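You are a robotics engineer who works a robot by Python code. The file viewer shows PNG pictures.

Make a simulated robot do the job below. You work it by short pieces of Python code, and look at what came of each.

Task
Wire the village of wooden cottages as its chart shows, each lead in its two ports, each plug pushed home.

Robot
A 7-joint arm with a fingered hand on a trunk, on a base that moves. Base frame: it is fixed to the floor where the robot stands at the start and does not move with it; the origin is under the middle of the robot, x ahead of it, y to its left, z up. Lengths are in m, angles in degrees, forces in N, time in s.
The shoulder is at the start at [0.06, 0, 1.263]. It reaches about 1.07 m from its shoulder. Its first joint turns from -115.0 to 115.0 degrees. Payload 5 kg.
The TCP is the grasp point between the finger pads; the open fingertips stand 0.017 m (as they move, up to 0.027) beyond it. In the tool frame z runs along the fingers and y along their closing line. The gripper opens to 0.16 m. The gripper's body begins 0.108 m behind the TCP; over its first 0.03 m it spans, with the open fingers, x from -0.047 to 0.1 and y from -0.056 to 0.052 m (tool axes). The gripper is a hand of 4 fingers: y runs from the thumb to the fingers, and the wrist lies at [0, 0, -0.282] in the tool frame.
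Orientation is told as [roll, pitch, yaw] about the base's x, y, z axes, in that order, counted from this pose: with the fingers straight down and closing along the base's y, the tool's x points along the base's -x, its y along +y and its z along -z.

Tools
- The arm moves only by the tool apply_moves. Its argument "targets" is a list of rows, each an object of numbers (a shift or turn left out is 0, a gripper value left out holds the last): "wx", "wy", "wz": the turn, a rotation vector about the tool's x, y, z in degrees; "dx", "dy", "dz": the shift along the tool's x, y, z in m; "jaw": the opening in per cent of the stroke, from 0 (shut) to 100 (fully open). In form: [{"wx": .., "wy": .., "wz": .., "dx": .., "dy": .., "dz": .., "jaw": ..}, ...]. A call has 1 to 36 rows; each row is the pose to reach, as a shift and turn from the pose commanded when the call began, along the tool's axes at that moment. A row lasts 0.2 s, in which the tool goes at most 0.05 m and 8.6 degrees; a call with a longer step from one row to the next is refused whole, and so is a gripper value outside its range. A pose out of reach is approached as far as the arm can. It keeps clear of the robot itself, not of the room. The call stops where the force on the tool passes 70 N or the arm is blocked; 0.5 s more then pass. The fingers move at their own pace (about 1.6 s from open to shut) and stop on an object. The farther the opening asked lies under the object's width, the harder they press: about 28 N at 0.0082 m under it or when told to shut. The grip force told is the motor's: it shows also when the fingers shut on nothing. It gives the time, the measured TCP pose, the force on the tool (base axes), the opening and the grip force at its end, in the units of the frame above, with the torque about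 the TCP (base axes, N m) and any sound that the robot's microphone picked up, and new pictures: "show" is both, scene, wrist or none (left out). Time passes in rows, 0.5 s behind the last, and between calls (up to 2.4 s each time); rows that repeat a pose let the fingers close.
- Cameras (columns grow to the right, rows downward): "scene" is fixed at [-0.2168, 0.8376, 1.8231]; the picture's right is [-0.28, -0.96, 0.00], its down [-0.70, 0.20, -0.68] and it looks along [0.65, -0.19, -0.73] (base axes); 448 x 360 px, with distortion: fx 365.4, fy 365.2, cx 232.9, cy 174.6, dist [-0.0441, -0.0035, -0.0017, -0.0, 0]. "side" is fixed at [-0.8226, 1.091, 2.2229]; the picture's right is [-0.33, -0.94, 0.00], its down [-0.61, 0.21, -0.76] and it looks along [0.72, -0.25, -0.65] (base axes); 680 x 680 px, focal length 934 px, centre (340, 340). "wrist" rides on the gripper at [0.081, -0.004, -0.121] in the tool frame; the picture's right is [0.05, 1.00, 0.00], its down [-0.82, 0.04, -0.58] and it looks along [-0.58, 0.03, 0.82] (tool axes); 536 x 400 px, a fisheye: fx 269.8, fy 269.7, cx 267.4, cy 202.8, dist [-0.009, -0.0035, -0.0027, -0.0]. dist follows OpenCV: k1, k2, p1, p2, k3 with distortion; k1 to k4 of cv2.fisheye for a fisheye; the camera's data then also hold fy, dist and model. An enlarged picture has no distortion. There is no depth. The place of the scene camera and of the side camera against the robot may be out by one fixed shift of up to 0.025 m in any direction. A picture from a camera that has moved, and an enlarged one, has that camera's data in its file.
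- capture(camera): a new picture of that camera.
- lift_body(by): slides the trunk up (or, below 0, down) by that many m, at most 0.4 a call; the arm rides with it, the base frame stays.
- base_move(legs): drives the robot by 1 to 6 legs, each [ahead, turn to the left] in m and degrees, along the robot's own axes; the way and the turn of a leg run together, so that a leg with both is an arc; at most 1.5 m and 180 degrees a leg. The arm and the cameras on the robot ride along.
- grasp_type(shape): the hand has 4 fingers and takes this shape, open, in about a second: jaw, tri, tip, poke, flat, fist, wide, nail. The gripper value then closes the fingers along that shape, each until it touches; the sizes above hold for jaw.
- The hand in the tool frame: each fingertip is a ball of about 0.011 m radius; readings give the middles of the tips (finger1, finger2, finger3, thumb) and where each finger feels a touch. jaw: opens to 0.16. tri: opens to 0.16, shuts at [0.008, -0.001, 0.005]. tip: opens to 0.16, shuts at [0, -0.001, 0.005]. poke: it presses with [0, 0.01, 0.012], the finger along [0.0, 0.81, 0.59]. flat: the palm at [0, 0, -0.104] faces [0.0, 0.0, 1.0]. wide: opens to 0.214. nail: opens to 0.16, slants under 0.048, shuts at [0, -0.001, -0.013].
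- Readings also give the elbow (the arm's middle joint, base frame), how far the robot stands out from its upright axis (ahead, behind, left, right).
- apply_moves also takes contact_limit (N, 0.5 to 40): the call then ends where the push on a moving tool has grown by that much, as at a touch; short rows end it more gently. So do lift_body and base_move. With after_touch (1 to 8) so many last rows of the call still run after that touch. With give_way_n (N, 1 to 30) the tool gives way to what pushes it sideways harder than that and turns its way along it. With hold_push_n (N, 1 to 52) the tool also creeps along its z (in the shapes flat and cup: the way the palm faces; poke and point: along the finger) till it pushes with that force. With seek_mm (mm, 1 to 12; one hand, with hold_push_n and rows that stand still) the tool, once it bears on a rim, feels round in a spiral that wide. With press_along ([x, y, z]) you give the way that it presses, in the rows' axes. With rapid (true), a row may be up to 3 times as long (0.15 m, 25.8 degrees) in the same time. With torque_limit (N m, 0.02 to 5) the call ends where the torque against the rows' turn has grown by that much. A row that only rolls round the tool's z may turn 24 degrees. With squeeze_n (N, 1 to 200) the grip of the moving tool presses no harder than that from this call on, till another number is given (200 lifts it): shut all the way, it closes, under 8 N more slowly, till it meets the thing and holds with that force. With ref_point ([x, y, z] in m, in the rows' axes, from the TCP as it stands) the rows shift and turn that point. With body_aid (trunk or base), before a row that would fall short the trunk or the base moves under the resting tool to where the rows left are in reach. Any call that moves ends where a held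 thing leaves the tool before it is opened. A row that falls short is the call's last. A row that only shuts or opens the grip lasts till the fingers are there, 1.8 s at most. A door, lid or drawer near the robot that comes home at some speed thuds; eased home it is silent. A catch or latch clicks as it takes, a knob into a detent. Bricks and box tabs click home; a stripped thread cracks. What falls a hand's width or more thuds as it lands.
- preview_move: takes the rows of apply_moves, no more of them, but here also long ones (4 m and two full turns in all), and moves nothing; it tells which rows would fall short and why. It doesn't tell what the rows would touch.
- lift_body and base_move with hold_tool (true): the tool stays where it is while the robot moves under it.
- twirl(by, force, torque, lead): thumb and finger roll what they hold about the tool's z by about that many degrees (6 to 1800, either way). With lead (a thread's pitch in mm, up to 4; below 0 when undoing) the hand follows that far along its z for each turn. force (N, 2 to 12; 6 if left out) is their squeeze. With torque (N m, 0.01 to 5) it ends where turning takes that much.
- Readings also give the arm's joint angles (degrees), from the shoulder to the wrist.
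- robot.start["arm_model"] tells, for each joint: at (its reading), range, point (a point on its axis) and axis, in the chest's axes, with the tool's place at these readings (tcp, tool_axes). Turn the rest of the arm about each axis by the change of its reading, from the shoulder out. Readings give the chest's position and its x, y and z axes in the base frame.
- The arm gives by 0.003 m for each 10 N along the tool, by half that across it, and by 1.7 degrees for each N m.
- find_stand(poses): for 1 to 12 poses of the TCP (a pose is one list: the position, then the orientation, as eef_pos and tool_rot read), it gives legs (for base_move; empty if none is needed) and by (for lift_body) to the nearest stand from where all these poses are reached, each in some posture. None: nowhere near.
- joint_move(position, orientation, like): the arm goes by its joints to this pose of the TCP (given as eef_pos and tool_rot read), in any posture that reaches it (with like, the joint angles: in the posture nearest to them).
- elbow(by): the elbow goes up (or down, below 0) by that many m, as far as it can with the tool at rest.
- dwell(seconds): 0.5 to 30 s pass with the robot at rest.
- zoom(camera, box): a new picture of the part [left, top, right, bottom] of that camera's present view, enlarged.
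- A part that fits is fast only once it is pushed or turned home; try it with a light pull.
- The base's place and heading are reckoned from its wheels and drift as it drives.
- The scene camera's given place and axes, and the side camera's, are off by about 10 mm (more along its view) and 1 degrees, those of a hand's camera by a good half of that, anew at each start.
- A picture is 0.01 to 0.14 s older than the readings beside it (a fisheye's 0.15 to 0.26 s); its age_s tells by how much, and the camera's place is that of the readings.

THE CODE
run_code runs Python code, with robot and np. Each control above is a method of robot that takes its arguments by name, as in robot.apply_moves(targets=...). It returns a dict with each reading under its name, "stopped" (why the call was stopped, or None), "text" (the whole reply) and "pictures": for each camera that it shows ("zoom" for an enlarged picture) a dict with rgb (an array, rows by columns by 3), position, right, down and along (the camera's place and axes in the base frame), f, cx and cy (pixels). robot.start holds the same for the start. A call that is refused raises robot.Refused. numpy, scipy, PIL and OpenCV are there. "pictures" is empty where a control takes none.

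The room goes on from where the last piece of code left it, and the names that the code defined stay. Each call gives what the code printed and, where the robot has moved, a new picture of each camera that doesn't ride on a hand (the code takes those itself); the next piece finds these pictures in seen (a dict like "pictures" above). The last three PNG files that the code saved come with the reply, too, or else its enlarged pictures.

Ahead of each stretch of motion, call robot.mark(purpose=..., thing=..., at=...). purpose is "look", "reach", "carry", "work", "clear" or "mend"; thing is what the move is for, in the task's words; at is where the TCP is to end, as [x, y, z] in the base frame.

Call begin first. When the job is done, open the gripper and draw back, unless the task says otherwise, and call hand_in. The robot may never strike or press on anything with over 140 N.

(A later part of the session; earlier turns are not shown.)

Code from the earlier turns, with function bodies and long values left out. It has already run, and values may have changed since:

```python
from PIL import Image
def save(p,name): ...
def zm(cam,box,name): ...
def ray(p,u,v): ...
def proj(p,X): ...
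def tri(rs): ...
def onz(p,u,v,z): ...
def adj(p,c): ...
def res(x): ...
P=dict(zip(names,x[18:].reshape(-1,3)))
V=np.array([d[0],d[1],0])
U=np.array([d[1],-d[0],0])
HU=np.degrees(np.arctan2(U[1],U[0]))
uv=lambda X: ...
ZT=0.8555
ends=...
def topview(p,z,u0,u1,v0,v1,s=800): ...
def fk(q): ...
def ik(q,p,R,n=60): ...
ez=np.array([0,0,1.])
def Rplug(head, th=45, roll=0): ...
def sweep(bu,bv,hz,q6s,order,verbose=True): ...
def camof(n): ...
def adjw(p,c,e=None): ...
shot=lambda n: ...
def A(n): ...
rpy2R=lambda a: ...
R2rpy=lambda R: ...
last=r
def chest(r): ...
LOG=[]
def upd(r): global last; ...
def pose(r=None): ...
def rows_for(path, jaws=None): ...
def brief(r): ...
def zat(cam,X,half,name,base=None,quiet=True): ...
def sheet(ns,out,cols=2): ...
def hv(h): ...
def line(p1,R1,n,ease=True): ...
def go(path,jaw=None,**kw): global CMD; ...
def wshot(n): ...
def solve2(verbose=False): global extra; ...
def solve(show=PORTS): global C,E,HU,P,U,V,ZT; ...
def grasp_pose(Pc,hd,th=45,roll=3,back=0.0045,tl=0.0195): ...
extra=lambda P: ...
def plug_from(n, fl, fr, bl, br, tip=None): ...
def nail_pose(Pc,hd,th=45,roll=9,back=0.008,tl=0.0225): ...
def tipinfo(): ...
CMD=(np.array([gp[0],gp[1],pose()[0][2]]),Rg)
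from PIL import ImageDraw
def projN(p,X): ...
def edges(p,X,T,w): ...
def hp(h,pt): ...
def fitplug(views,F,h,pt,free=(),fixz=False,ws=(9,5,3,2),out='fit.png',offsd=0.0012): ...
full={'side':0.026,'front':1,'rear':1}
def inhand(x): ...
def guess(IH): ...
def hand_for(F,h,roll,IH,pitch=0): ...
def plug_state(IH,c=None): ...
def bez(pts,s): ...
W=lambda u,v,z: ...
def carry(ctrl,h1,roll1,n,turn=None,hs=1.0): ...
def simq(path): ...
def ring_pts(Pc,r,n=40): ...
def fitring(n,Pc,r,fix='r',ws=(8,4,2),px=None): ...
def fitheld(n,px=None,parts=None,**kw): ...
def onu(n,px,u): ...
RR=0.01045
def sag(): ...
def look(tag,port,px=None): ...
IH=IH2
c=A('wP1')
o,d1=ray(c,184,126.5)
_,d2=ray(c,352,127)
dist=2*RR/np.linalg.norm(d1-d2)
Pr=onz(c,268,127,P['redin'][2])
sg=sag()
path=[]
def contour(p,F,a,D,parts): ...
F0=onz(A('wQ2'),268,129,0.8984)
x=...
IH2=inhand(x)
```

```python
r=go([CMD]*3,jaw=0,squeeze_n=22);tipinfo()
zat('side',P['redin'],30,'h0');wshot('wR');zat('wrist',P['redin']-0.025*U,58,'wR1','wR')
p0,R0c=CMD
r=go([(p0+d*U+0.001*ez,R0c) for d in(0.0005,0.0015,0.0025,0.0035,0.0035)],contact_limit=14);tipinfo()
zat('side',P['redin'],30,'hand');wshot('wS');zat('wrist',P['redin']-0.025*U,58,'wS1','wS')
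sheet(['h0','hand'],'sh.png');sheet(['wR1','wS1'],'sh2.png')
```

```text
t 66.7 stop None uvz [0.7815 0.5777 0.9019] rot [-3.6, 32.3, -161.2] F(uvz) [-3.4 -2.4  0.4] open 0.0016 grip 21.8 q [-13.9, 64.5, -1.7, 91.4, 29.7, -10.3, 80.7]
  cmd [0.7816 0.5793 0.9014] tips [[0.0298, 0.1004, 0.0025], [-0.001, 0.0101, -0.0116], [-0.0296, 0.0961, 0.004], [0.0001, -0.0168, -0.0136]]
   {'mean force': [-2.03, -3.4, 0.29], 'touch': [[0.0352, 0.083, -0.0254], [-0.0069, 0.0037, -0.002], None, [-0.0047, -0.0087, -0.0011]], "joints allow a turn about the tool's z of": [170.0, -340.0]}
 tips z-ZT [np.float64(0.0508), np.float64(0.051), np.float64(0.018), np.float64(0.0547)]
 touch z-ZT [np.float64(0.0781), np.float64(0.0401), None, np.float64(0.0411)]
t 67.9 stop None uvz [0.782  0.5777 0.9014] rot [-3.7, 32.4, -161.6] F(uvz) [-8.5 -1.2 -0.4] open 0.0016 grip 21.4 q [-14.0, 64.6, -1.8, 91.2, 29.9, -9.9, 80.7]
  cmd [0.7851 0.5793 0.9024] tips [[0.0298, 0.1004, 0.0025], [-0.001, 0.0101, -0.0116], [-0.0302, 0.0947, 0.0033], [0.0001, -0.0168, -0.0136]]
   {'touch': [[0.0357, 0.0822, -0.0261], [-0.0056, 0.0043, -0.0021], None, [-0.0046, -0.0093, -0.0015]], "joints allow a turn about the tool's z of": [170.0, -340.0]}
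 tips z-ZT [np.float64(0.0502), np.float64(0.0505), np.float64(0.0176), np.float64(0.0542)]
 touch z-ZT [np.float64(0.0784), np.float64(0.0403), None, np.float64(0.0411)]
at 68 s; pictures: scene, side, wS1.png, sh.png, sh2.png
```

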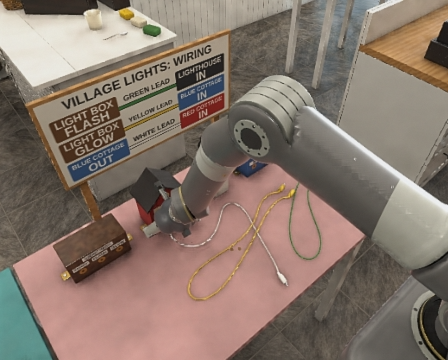

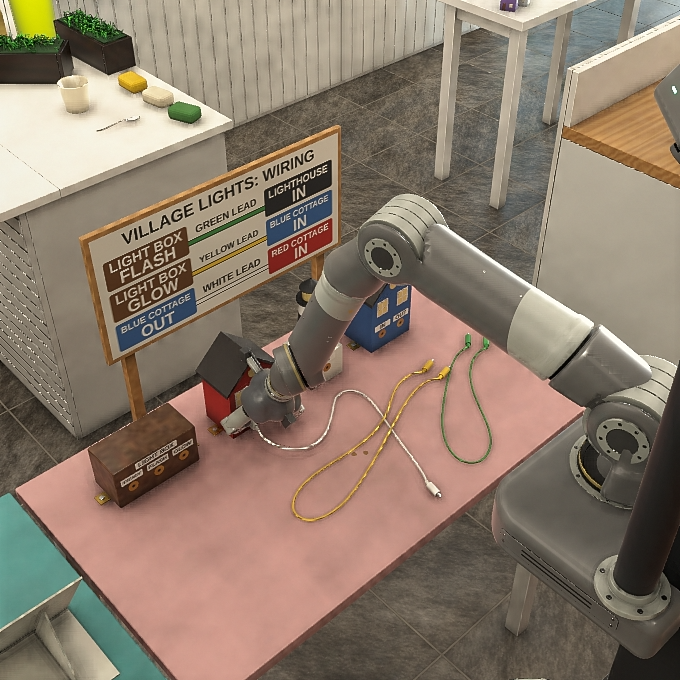

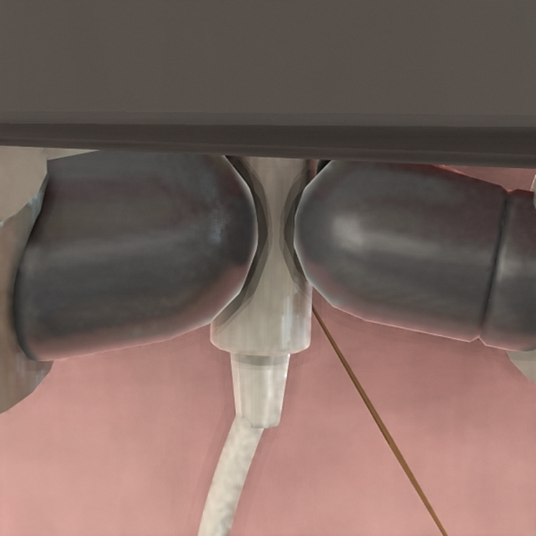

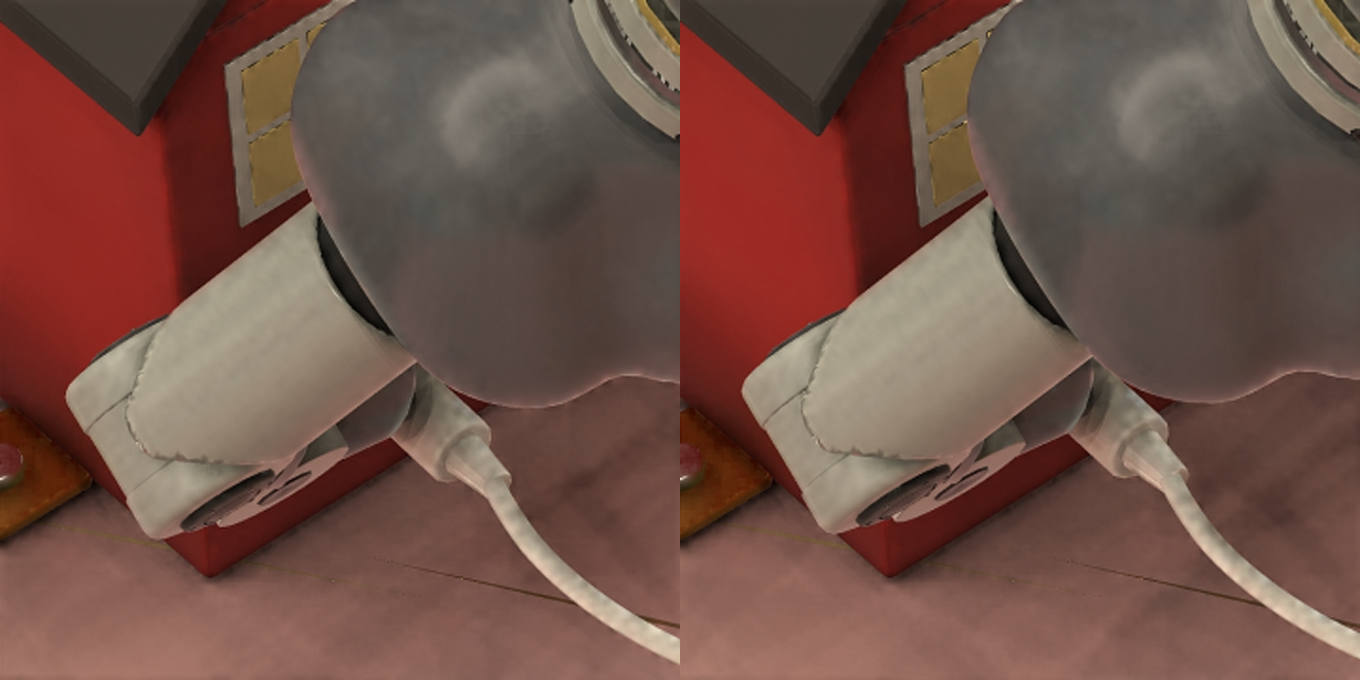

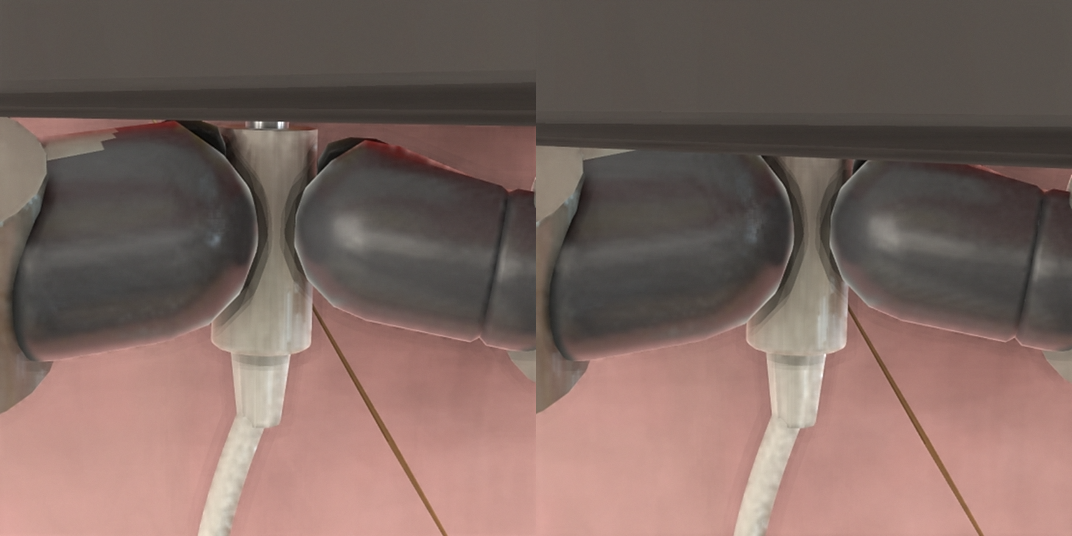

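```python
for r_ in LOG[-4:]:
    print(uv(np.array(r_['wrist_force'])),uv(np.array(r_['wrist_torque'])))
p_,R_=pose();t=p_+R_@np.array(last['touch'][0]);print('idle touch',uv(t),'rel',uv(t-p_))
```

```text
[ 0.3828 -0.3787 -1.    ] [-0.017  -0.0145 -0.01  ]
[-4.293  -0.1411  1.    ] [ 0.0354  0.0068 -0.08  ]
[-3.3882 -2.3685  0.4   ] [ 0.1411 -0.103  -0.22  ]
[-8.5288 -1.1748 -0.4   ] [ 0.1754 -0.1501 -0.35  ]
idle touch [0.7944 0.4927 0.938 ] rel [ 0.0124 -0.0849  0.0366]
at 68 s; pictures: none, as the robot has not moved
```

```python
def split():
    F=uv(np.array(last.get('mean force') or last['wrist_force']));T=uv(np.array(last['wrist_torque']));print(' F',F.round(2),'T',T.round(3),'idle Fu~',round(T[2]/0.085,1))
p0,R0c=CMD
r=go([(p0+d*U,R0c) for d in(0.001,0.002,0.003,0.004,0.005,0.005,0.005)],contact_limit=12);tipinfo();split()
zat('side',P['redin'],30,'h1');wshot('wT');zat('wrist',P['redin']-0.025*U,58,'wT1','wT')
sheet(['hand','h1'],'sh.png');sheet(['wT','wT1'],'sh2.png')
```

```text
t 69.5 stop None uvz [0.7832 0.5767 0.9021] rot [-3.7, 32.3, -161.9] F(uvz) [-14.8  -1.2   1. ] open 0.0019 grip 21.9 q [-14.7, 64.9, -2.5, 90.7, 30.5, -9.6, 80.9]
  cmd [0.7901 0.5793 0.9024] tips [[0.0303, 0.1019, 0.0015], [-0.001, 0.0101, -0.0116], [-0.0302, 0.0947, 0.0033], [0.0001, -0.0168, -0.0136]]
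   {'mean force': [-12.59, -7.54, 0.08], 'touch': [[0.0353, 0.0831, -0.0264], [-0.006, 0.0042, -0.0023], None, [-0.0049, -0.0087, -0.0012]], "joints allow a turn about the tool's z of": [170.0, -350.0]}
 tips z-ZT [np.float64(0.0518), np.float64(0.0512), np.float64(0.0184), np.float64(0.0549)]
 touch z-ZT [np.float64(0.0791), np.float64(0.041), None, np.float64(0.0413)]
 F [-14.53  -2.05   0.08] T [ 0.1   -0.303 -0.64 ] idle Fu~ -7.5
at 70 s; pictures: scene, side, wT1.png, sh.png, sh2.png
```

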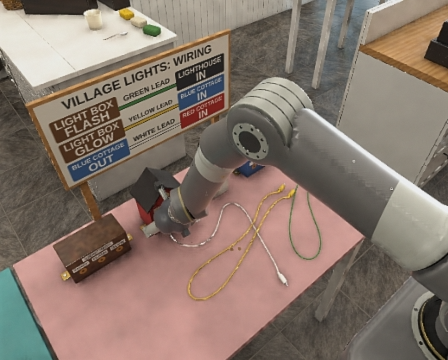

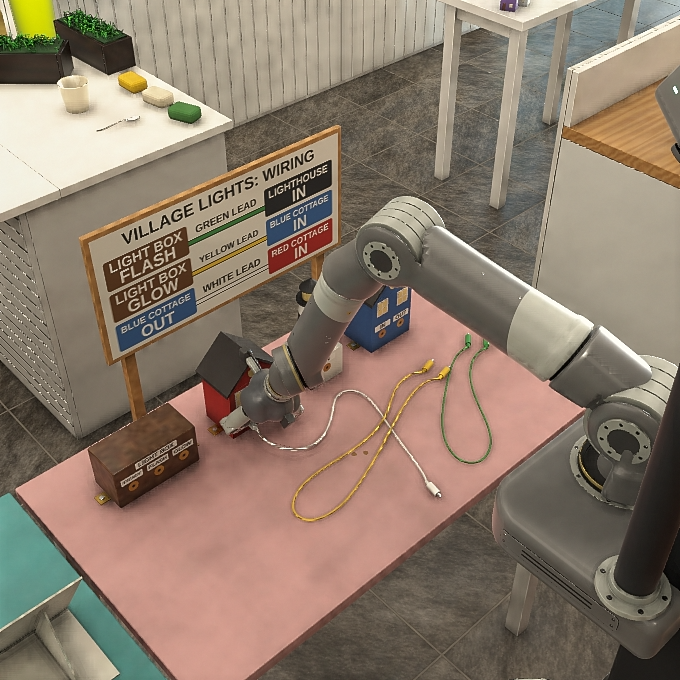

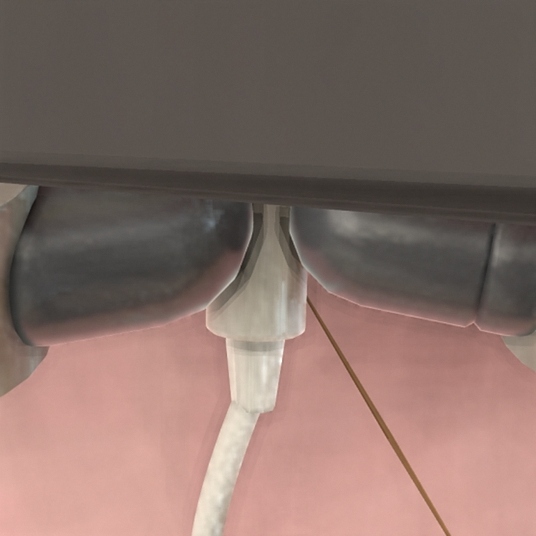

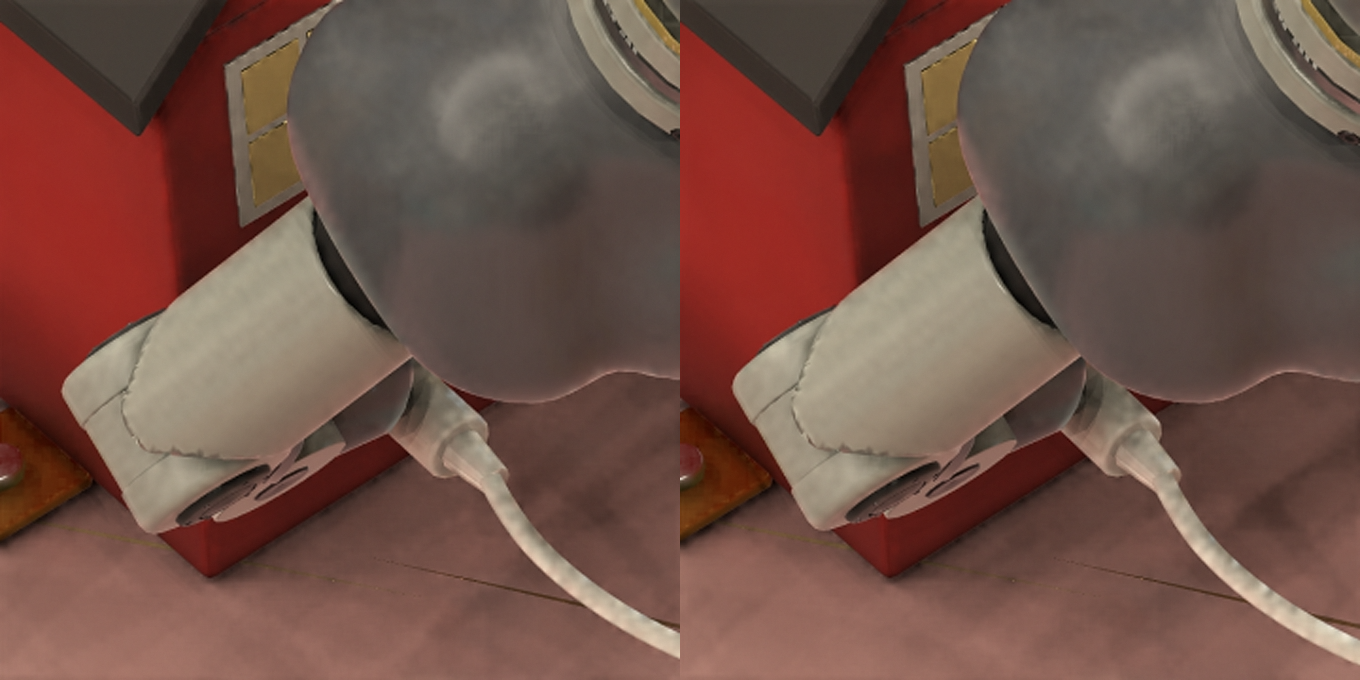

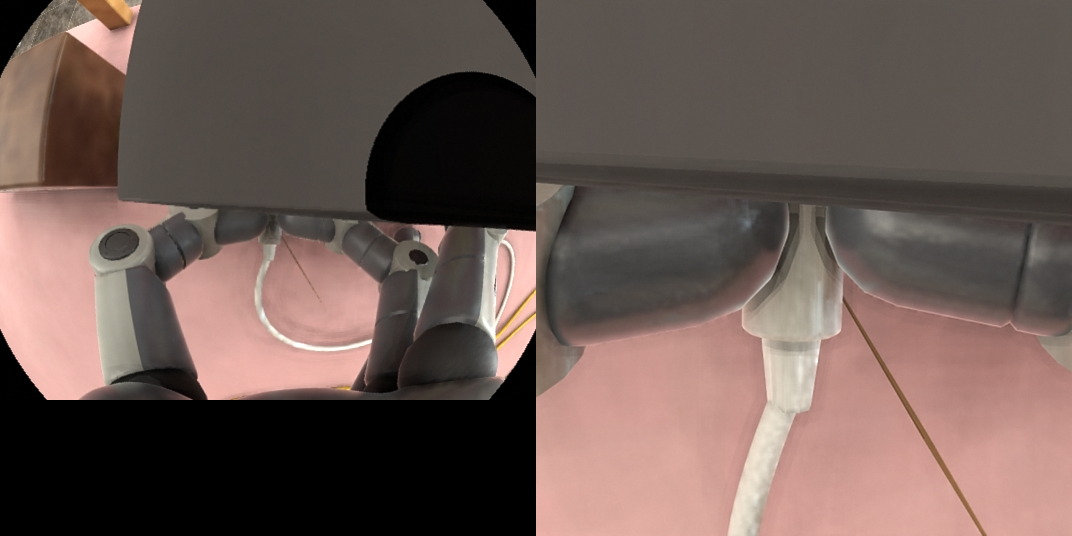

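```python
p0,R0c=CMD
r=go([(p0+d*U+0.0003*V*i,R0c) for i,d in enumerate((0.0015,0.003,0.0045,0.006,0.006,0.006))],contact_limit=14);tipinfo();split();print(r['text'][:300])
zat('side',P['redin'],30,'h2');wshot('wU');zat('wrist',P['redin']-0.025*U,58,'wU1','wU')
sheet(['h1','h2'],'sh.png');sheet(['wU','wU1'],'sh2.png')
```

```text
t 70.9 stop None uvz [0.7865 0.5784 0.9017] rot [-4.0, 32.5, -162.8] F(uvz) [-18.9  -3.1   0.6] open 0.0013 grip 21.9 q [-15.0, 65.3, -2.9, 89.8, 31.1, -9.4, 81.2]
  cmd [0.7961 0.5808 0.9024] tips [[0.0295, 0.1025, -0.0004], [-0.0006, 0.0106, -0.0119], [-0.0302, 0.0947, 0.0033], [0.0001, -0.0168, -0.0136]]
   {'touch': [[0.0357, 0.0817, -0.0338], [-0.0059, 0.0031, -0.002], None, [-0.0032, -0.0108, -0.001]], "joints allow a turn about the tool's z of": [170.0, -360.0]}
 tips z-ZT [np.float64(0.0522), np.float64(0.0511), np.float64(0.0175), np.float64(0.0546)]
 touch z-ZT [np.float64(0.0849), np.float64(0.0404), None, np.float64(0.0418)]
 F [-18.89  -3.09   0.6 ] T [ 0.277 -0.551 -0.96 ] idle Fu~ -11.3
time_s: 70.9
eef_pos: [0.4996, 0.8388, 0.9017]
tool_rot: [-4.0, 32.5, -162.8]
wrist_force: [-16.2, -10.2, 0.6]
wrist_torque: [0.47, -0.4, -0.96]
opening: 0.0013
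finger_force: 21.9
shape: nail
fingertips: [[0.0295, 0.1025, -0.0004], [-0.0006, 0.0106, -0.0119], [-0.0302, 0.0947, 0.0033], [0.0001, -0.0
at 71 s; pictures: scene, side, wU1.png, sh.png, sh2.png
```

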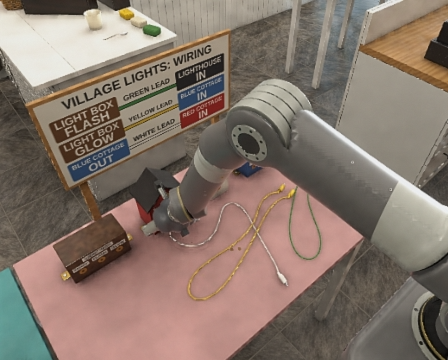

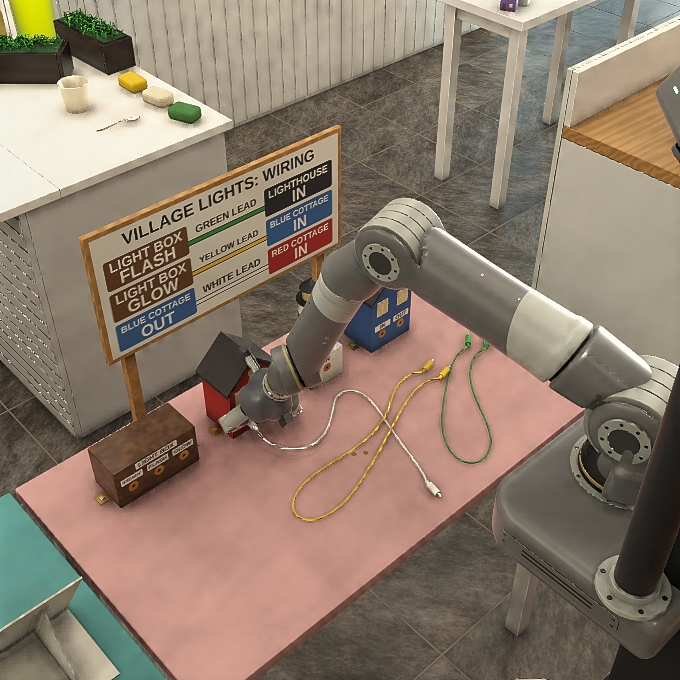

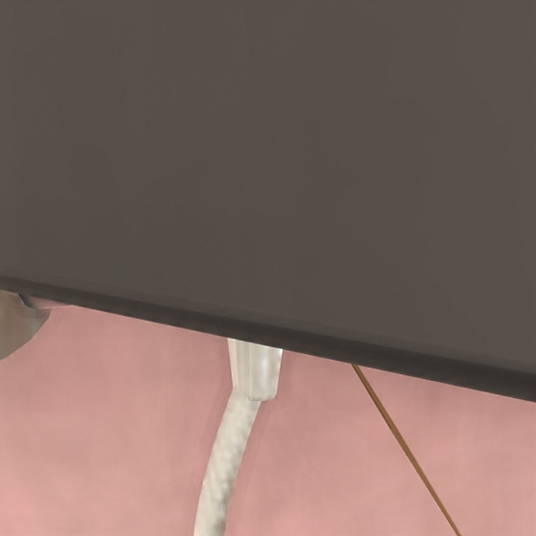

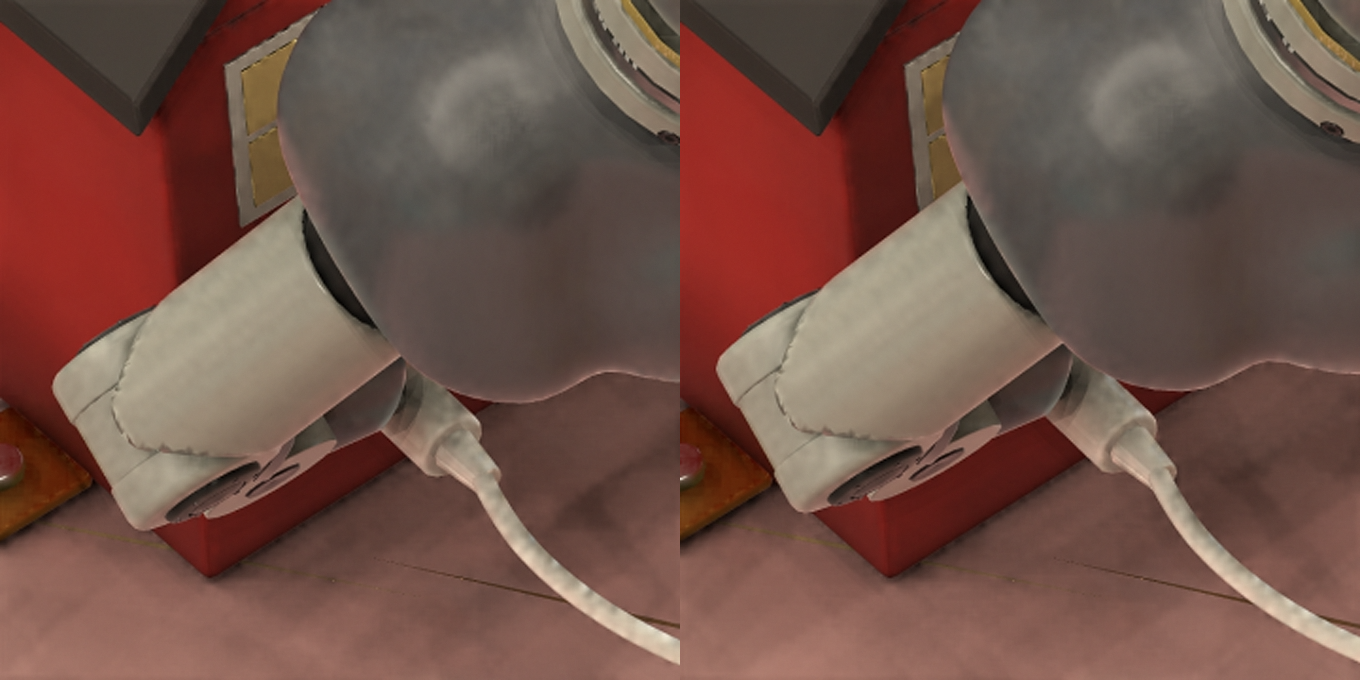

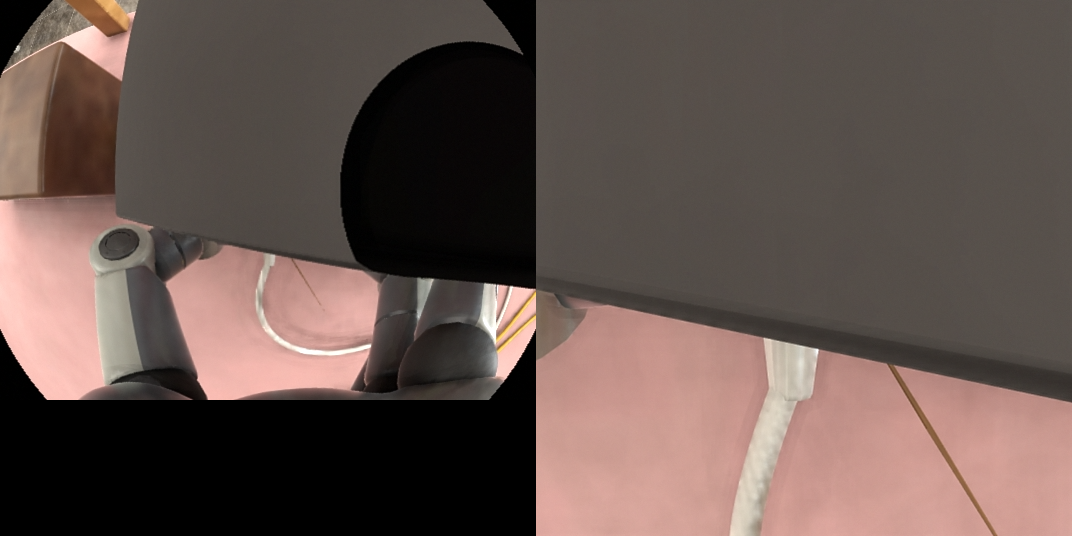

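```python
DM=np.array([0,-0.003,-0.013])
def dome_pose(X,th=45,roll=6,h=None):
    R=Rplug(HU if h is None else h,th,roll);return X-R@DM,R
pa,Ra=pose()
p1,R1=dome_pose(P['redin']-0.043*U+0.001*V)
robot.mark(purpose='work',thing='white lead plug: new grip behind its shoulder, push home',at=list(map(float,p1)))
R0c=CMD[1];pb=pa-0.0005*U+0.0007*ez
r=go([((CMD[0]+pb)/2,R0c),(pb,R0c),(pb,R0c)],jaw=[None,14,14]);split()
r=go(line(p1+np.array([0,0,0.0008]),R1,7),jaw=14,contact_limit=6);tipinfo()
zat('side',P['redin'],30,'h3');wshot('wV');zat('wrist',P['redin']-0.02*U,62,'wV1','wV')
sheet(['h3','wV1'],'sh.png')
```

```text
t 72.2 stop None uvz [0.7869 0.5789 0.9009] rot [-3.6, 32.5, -161.2] F(uvz) [-1.2 -1.  -0.6] open 0.0145 grip 0.0 q [-13.8, 64.8, -1.8, 90.6, 29.7, -9.7, 80.2]
  cmd [0.786  0.5784 0.9024] tips [[0.03, 0.1081, -0.0028], [-0.0001, 0.0188, -0.0113], [-0.0298, 0.1031, -0.0003], [-0.0002, -0.0231, -0.0133]]
   {'touch': [[0.0373, 0.0824, -0.0377], None, None, None], "joints allow a turn about the tool's z of": [170.0, -340.0]}
 F [-1.19 -1.02 -0.6 ] T [ 0.079 -0.044 -0.09 ] idle Fu~ -1.1
t 74.1 stop None uvz [0.7604 0.5784 0.8895] rot [8.5, 44.7, -151.1] F(uvz) [-0.1  0.3 -0.6] open 0.0219 grip 0.0 q [-22.4, 67.6, -5.9, 99.1, 36.9, -35.9, 88.9]
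  cmd [0.76   0.5781 0.8904] tips [[0.0297, 0.125, -0.014], [-0.0011, 0.0223, -0.0114], [-0.0299, 0.122, -0.0117], [0.0004, -0.0238, -0.0126]]
   {"joints allow a turn about the tool's z of": [150.0, -210.0]}
 tips z-ZT [np.float64(0.0737), np.float64(0.0395), np.float64(0.0299), np.float64(0.0365)]
at 74 s; pictures: scene, side, wV.png, wV1.png, sh.png
```

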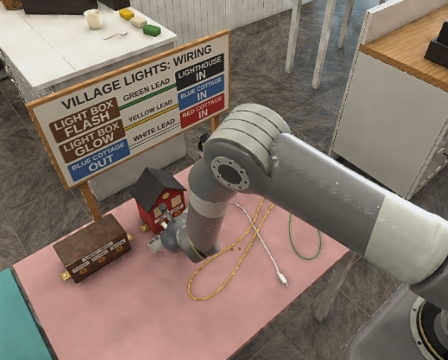

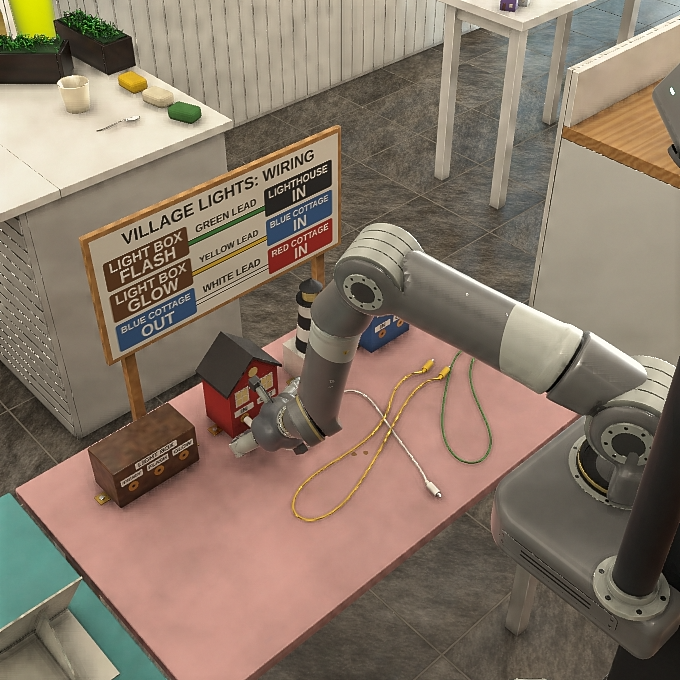

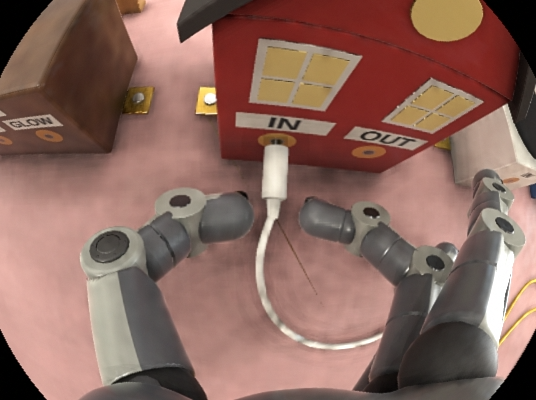

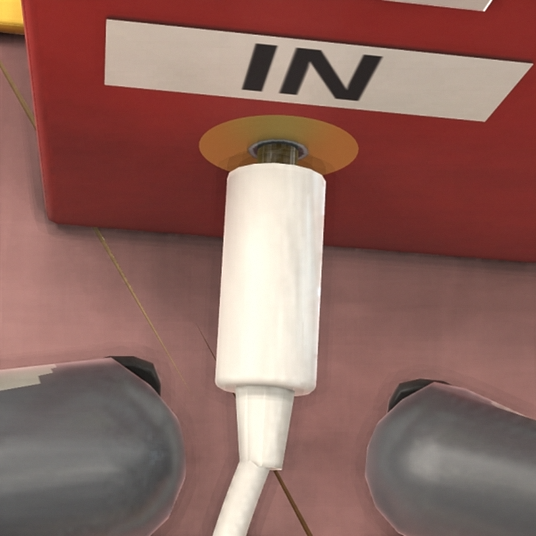

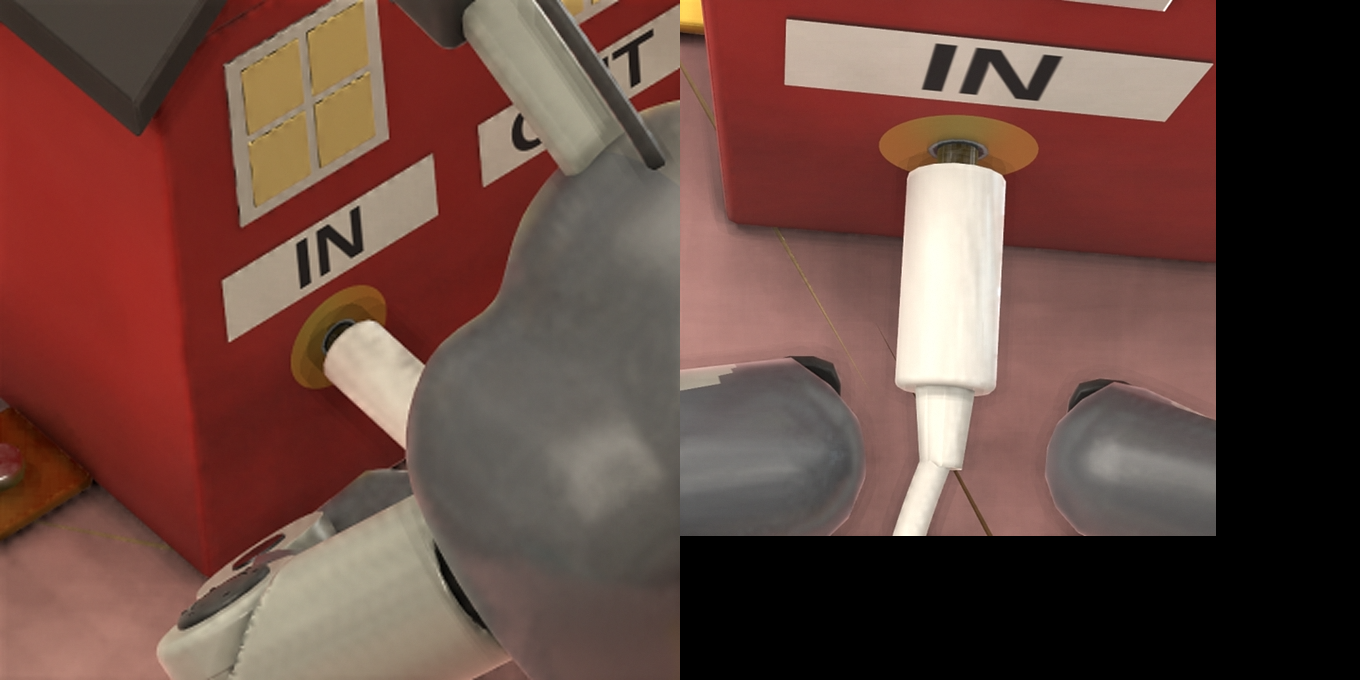

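```python
x=fitplug([('wV1',full)],P['redin']-0.0045*U,HU,0,out=None);print(uv(x[:3]),x[3]-HU)
ax=hp(*x[3:5]);neck=x[:3]-(0.02835+0.0078)*ax
p_,R_=pose();dm=p_+R_@((np.array(last['fingertips'][1])+last['fingertips'][3])/2-[0,-0.0005,0]);print('neck',uv(neck),'domes',uv(dm))
d=(neck-dm);d[2]=P['redin'][2]-dm[2];print(uv(d))
r=go([(CMD[0]+d,CMD[1])]*3,jaw=0,squeeze_n=10);tipinfo()
p0,R0c=CMD
r=go([(p0+d*U,R0c) for d in np.arange(0.002,0.0161,0.002)],contact_limit=16);tipinfo();split()
zat('side',P['redin'],30,'h4');wshot('wW');zat('wrist',P['redin']-0.02*U,62,'wW1','wW')
sheet(['h4','wW1'],'sh.png')
```

```text
fit [0.50225, 0.84126, 0.89677, 22.45512, 2.80287] sd [0.0002 0.     0.0004 0.2265 1.1922] cost 6.6 39
[0.7899 0.5796 0.8968] -0.437288772981276
neck [0.7538 0.5799 0.895 ] domes [0.7516 0.5795 0.8977]
[0.0022 0.0004 0.0008]
t 75.2 stop None uvz [0.7606 0.5787 0.8911] rot [8.5, 44.6, -151.1] F(uvz) [-1.2  0.4  1. ] open 0.0022 grip 5.7 q [-22.5, 67.6, -5.9, 98.9, 37.0, -35.5, 88.6]
  cmd [0.7622 0.5785 0.8911] tips [[0.0297, 0.125, -0.014], [-0.0002, 0.0127, -0.0104], [-0.0296, 0.1218, -0.0109], [0.0004, -0.0166, -0.0131]]
   {'mean force': [-0.16, -0.2, 0.14], 'touch': [None, [0.0047, 0.0046, -0.0027], None, [0.007, -0.0069, -0.002]], "joints allow a turn about the tool's z of": [150.0, -210.0]}
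 tips z-ZT [np.float64(0.0753), np.float64(0.04), np.float64(0.0312), np.float64(0.0392)]
 touch z-ZT [None, np.float64(0.0372), None, np.float64(0.0371)]
t 77.5 stop stopped in row 8: the force on the tool changed by as much as was asked; the commanded pose now lies on the row's line, as far along as the tool got uvz [0.7683 0.5774 0.8873] rot [8.5, 44.3, -151.5] F(uvz) [-5.4 -0.5  1.2] open 0.0026 grip 9.8 q [-22.4, 68.3, -6.2, 97.2, 37.3, -34.0, 87.6]
  cmd [0.7782 0.5785 0.8911] tips [[0.0299, 0.0971, 0.0034], [0.0004, 0.0104, -0.0129], [-0.0298, 0.1025, 0.0024], [0.0, -0.0149, -0.0136]]
   {'touch': [[0.0334, 0.0866, 0.0036], [0.0053, 0.0036, -0.0057], None, [0.0066, -0.0073, -0.0052]], "joints allow a turn about the tool's z of": [150.0, -210.0], 'heard': 'snap', 'stopped in row 8': "the force on the tool changed by as much as was asked; the commanded pose now lies on the row's line, as far along as the tool got"}
 tips z-ZT [np.float64(0.0564), np.float64(0.0382), np.float64(0.016), np.float64(0.0357)]
 touch z-ZT [np.float64(0.0576), np.float64(0.0358), None, np.float64(0.0352)]
 F [-5.43 -0.53  1.2 ] T [ 0.027 -0.066 -0.04 ] idle Fu~ -0.5
at 77 s; pictures: scene, side, wW.png, wW1.png, sh.png
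```

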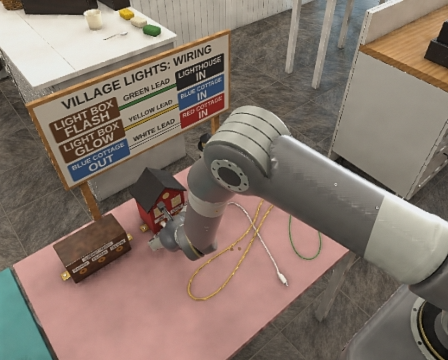

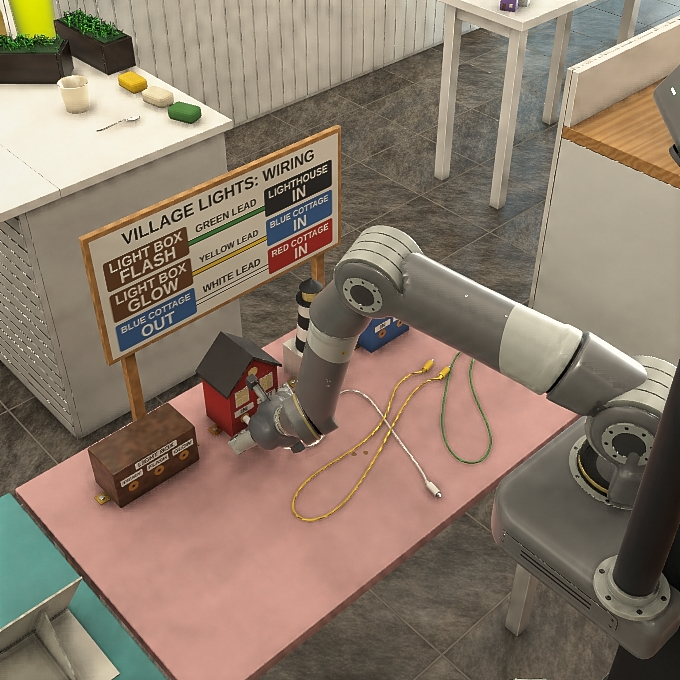

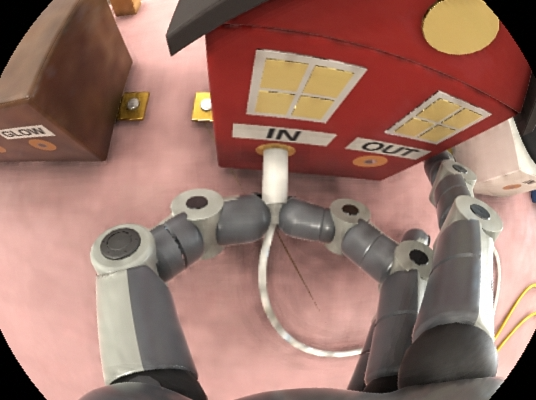

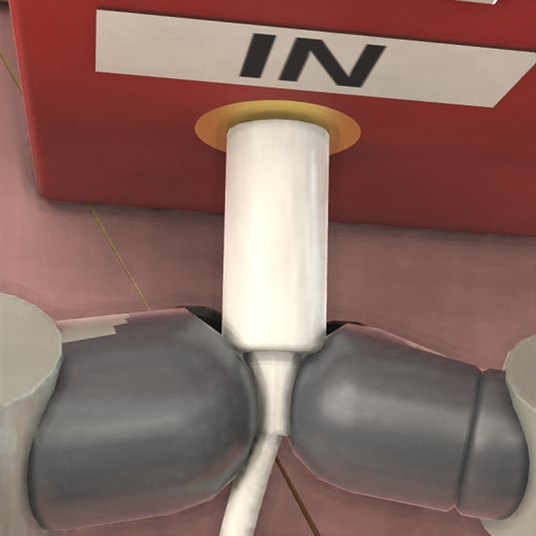

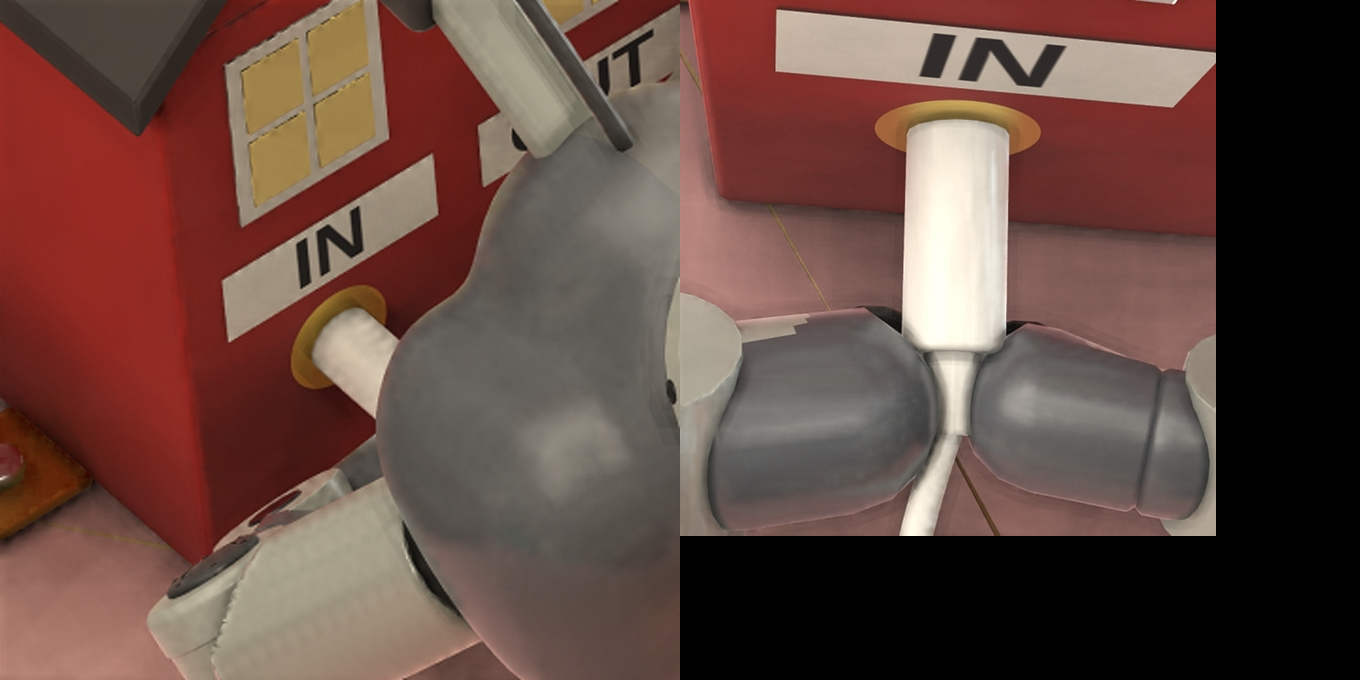

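```python
def go(path,jaw=None,**kw):
    global CMD
    jaws=jaw if isinstance(jaw,list) else [jaw]*len(path);prev=CMD
    r=upd(robot.apply_moves(targets=rows_for(path,jaws),**kw))
    if not r['stopped']:CMD=path[-1]
    else:
        import re
        m=re.search(r'row (\d+)',r['stopped']);i=int(m.group(1))-1 if m else len(path)-1
        a_=(path[i-1] if i>0 else prev)[0];d=path[i][0]-a_;pa=pose(r)[0]
        CMD=(a_+d*((pa-a_)@d)/(d@d) if d@d>1e-10 else a_,path[i][1])
    print('t',r['time_s'],'stop',(r['stopped'] or '')[:60],'| uvz',uv(np.array(r['eef_pos'])),'cmd',uv(path[-1][0]),'rot',r['tool_rot'],'F',uv(np.array(r.get('mean force') or r['wrist_force'])).round(1),'open',r['opening'],'grip',r['finger_force'],'q',r['joint angles'],'heard',r.get('heard'))
    print('   tips',r['fingertips'],'touch',r.get('touch'))
    return r
CMD=(W(0.7700,0.5785,0.8911),R0c);p0=CMD[0]
r=go([(p0-d*U,R0c) for d in(0.002,0.004,0.0055,0.0055,0.0055)])
zat('side',P['redin'],30,'h5');wshot('wX');zat('wrist',P['redin']-0.02*U,62,'wX1','wX')
zat('side',P['y1'],60,'hy')
sheet(['h5','wX1'],'sh.png')
```

```text
t 78.5 stop  | uvz [0.7669 0.5771 0.8881] cmd [0.7645 0.5785 0.8911] rot [8.4, 44.3, -151.5] F [ 5.5 -1.  -0.1] open 0.001 grip 9.7 q [-22.3, 68.1, -6.0, 97.7, 37.3, -34.4, 87.8] heard None
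   tips [[0.0297, 0.0953, 0.0036], [0.0001, 0.0098, -0.0105], [-0.0298, 0.1025, 0.0024], [0.0, -0.0149, -0.0136]] touch [[0.0343, 0.0875, 0.0054], [0.0033, 0.0032, -0.0058], None, [0.0063, -0.0065, -0.0047]]
at 79 s; pictures: scene, side, wX1.png, hy.png, sh.png
```

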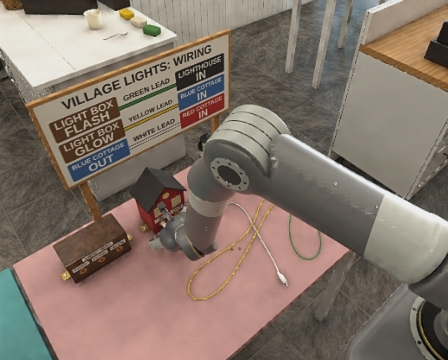

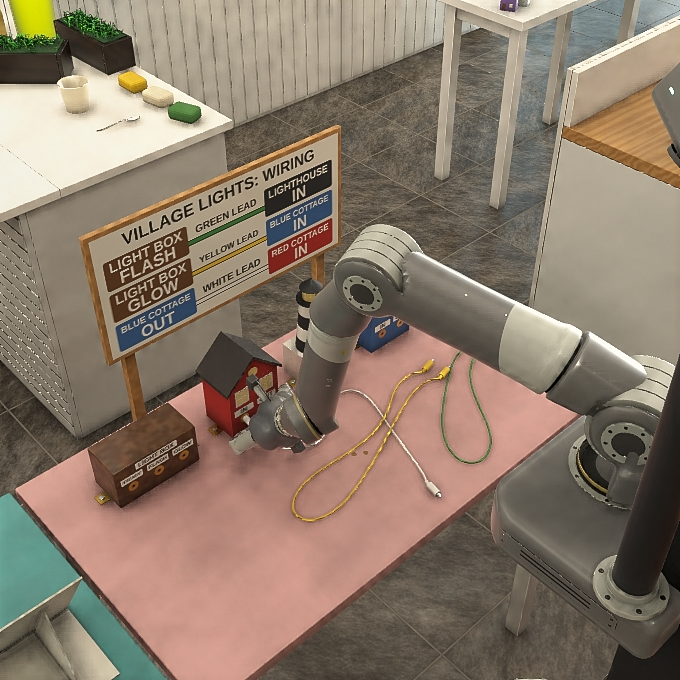

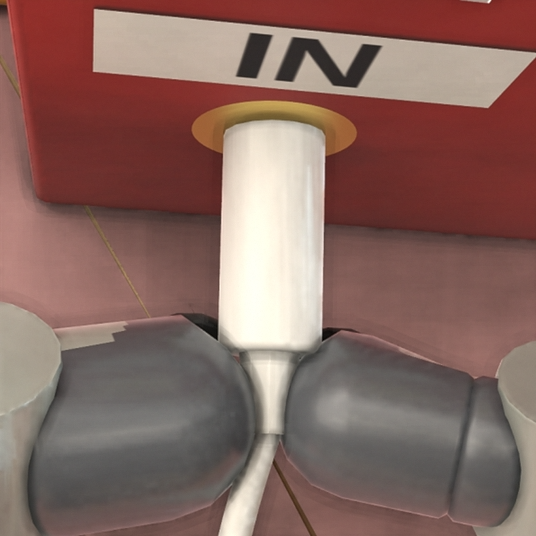

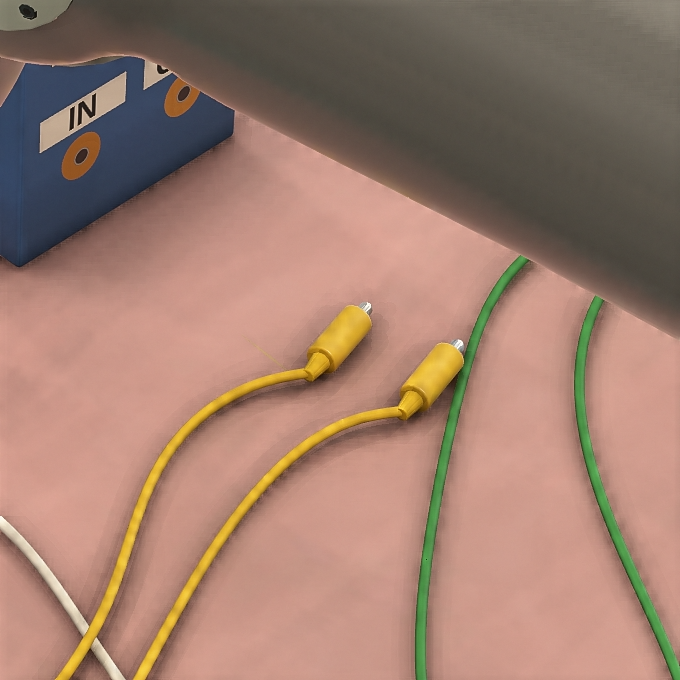

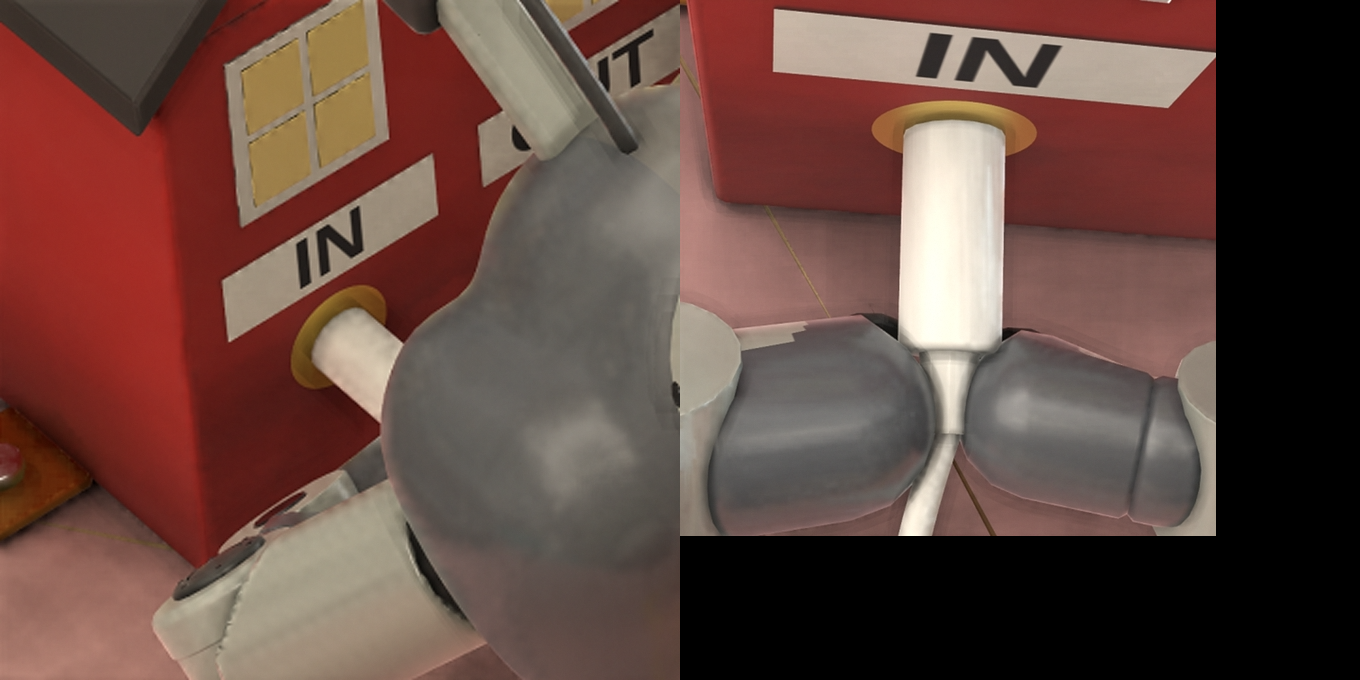

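```python
zc=ZT+0.0065
for k,(n,a_,b_) in ends.items():
    if k[0]=='w':continue
    t=onz(A(n),*a_,zc);e=onz(A(n),*b_,zc);dd=t-e;print(k,uv(P[k]),np.degrees(np.arctan2(dd[1],dd[0])))
def overlay(cam,items,out,u0=0.35,u1=0.85,v0=-0.08,v1=0.9,s=1000):
    im=Image.fromarray(topview(A(cam),ZT+0.002,u0,u1,v0,v1,s));dr=ImageDraw.Draw(im)
    for X,r_,c in items:
        u,v,_=uv(X);x_,y_=(v1-v)*s,(u1-u)*s;dr.ellipse([x_-r_*s,y_-r_*s,x_+r_*s,y_+r_*s],outline=c)
    im.save(out)
def handpts(p,R):
    return [(p+R@np.array(t),r_,c) for t,r_,c in[((0,-0.0235,-0.0136),.0125,'blue'),((0,-0.05,-0.021),.0125,'blue'),((0,0.0205,-0.0122),.011,'blue'),((0,0.046,-0.017),.011,'blue'),((-0.03,0.124,-0.014),.011,'red'),((-0.03,0.11,-0.004),.011,'red'),((0.03,0.124,-0.014),.011,'black')]]
it=[]
for k,h in[('y1',-51.5),('y2',-50.5),('g1',-24.5)]:it+=handpts(*nail_pose(P[k],h))
overlay('side',it,'top.png',v1=0.5,s=1500)
```

```text
g1 [0.6765 0.0496 0.8659] -25.137055353844165
g2 [0.6468 0.0233 0.866 ] -25.185102173205518
y1 [0.6778 0.1768 0.8657] -52.48533465934358
y2 [0.6403 0.1669 0.8655] -51.34320123333898
at 79 s; pictures: top.png
```

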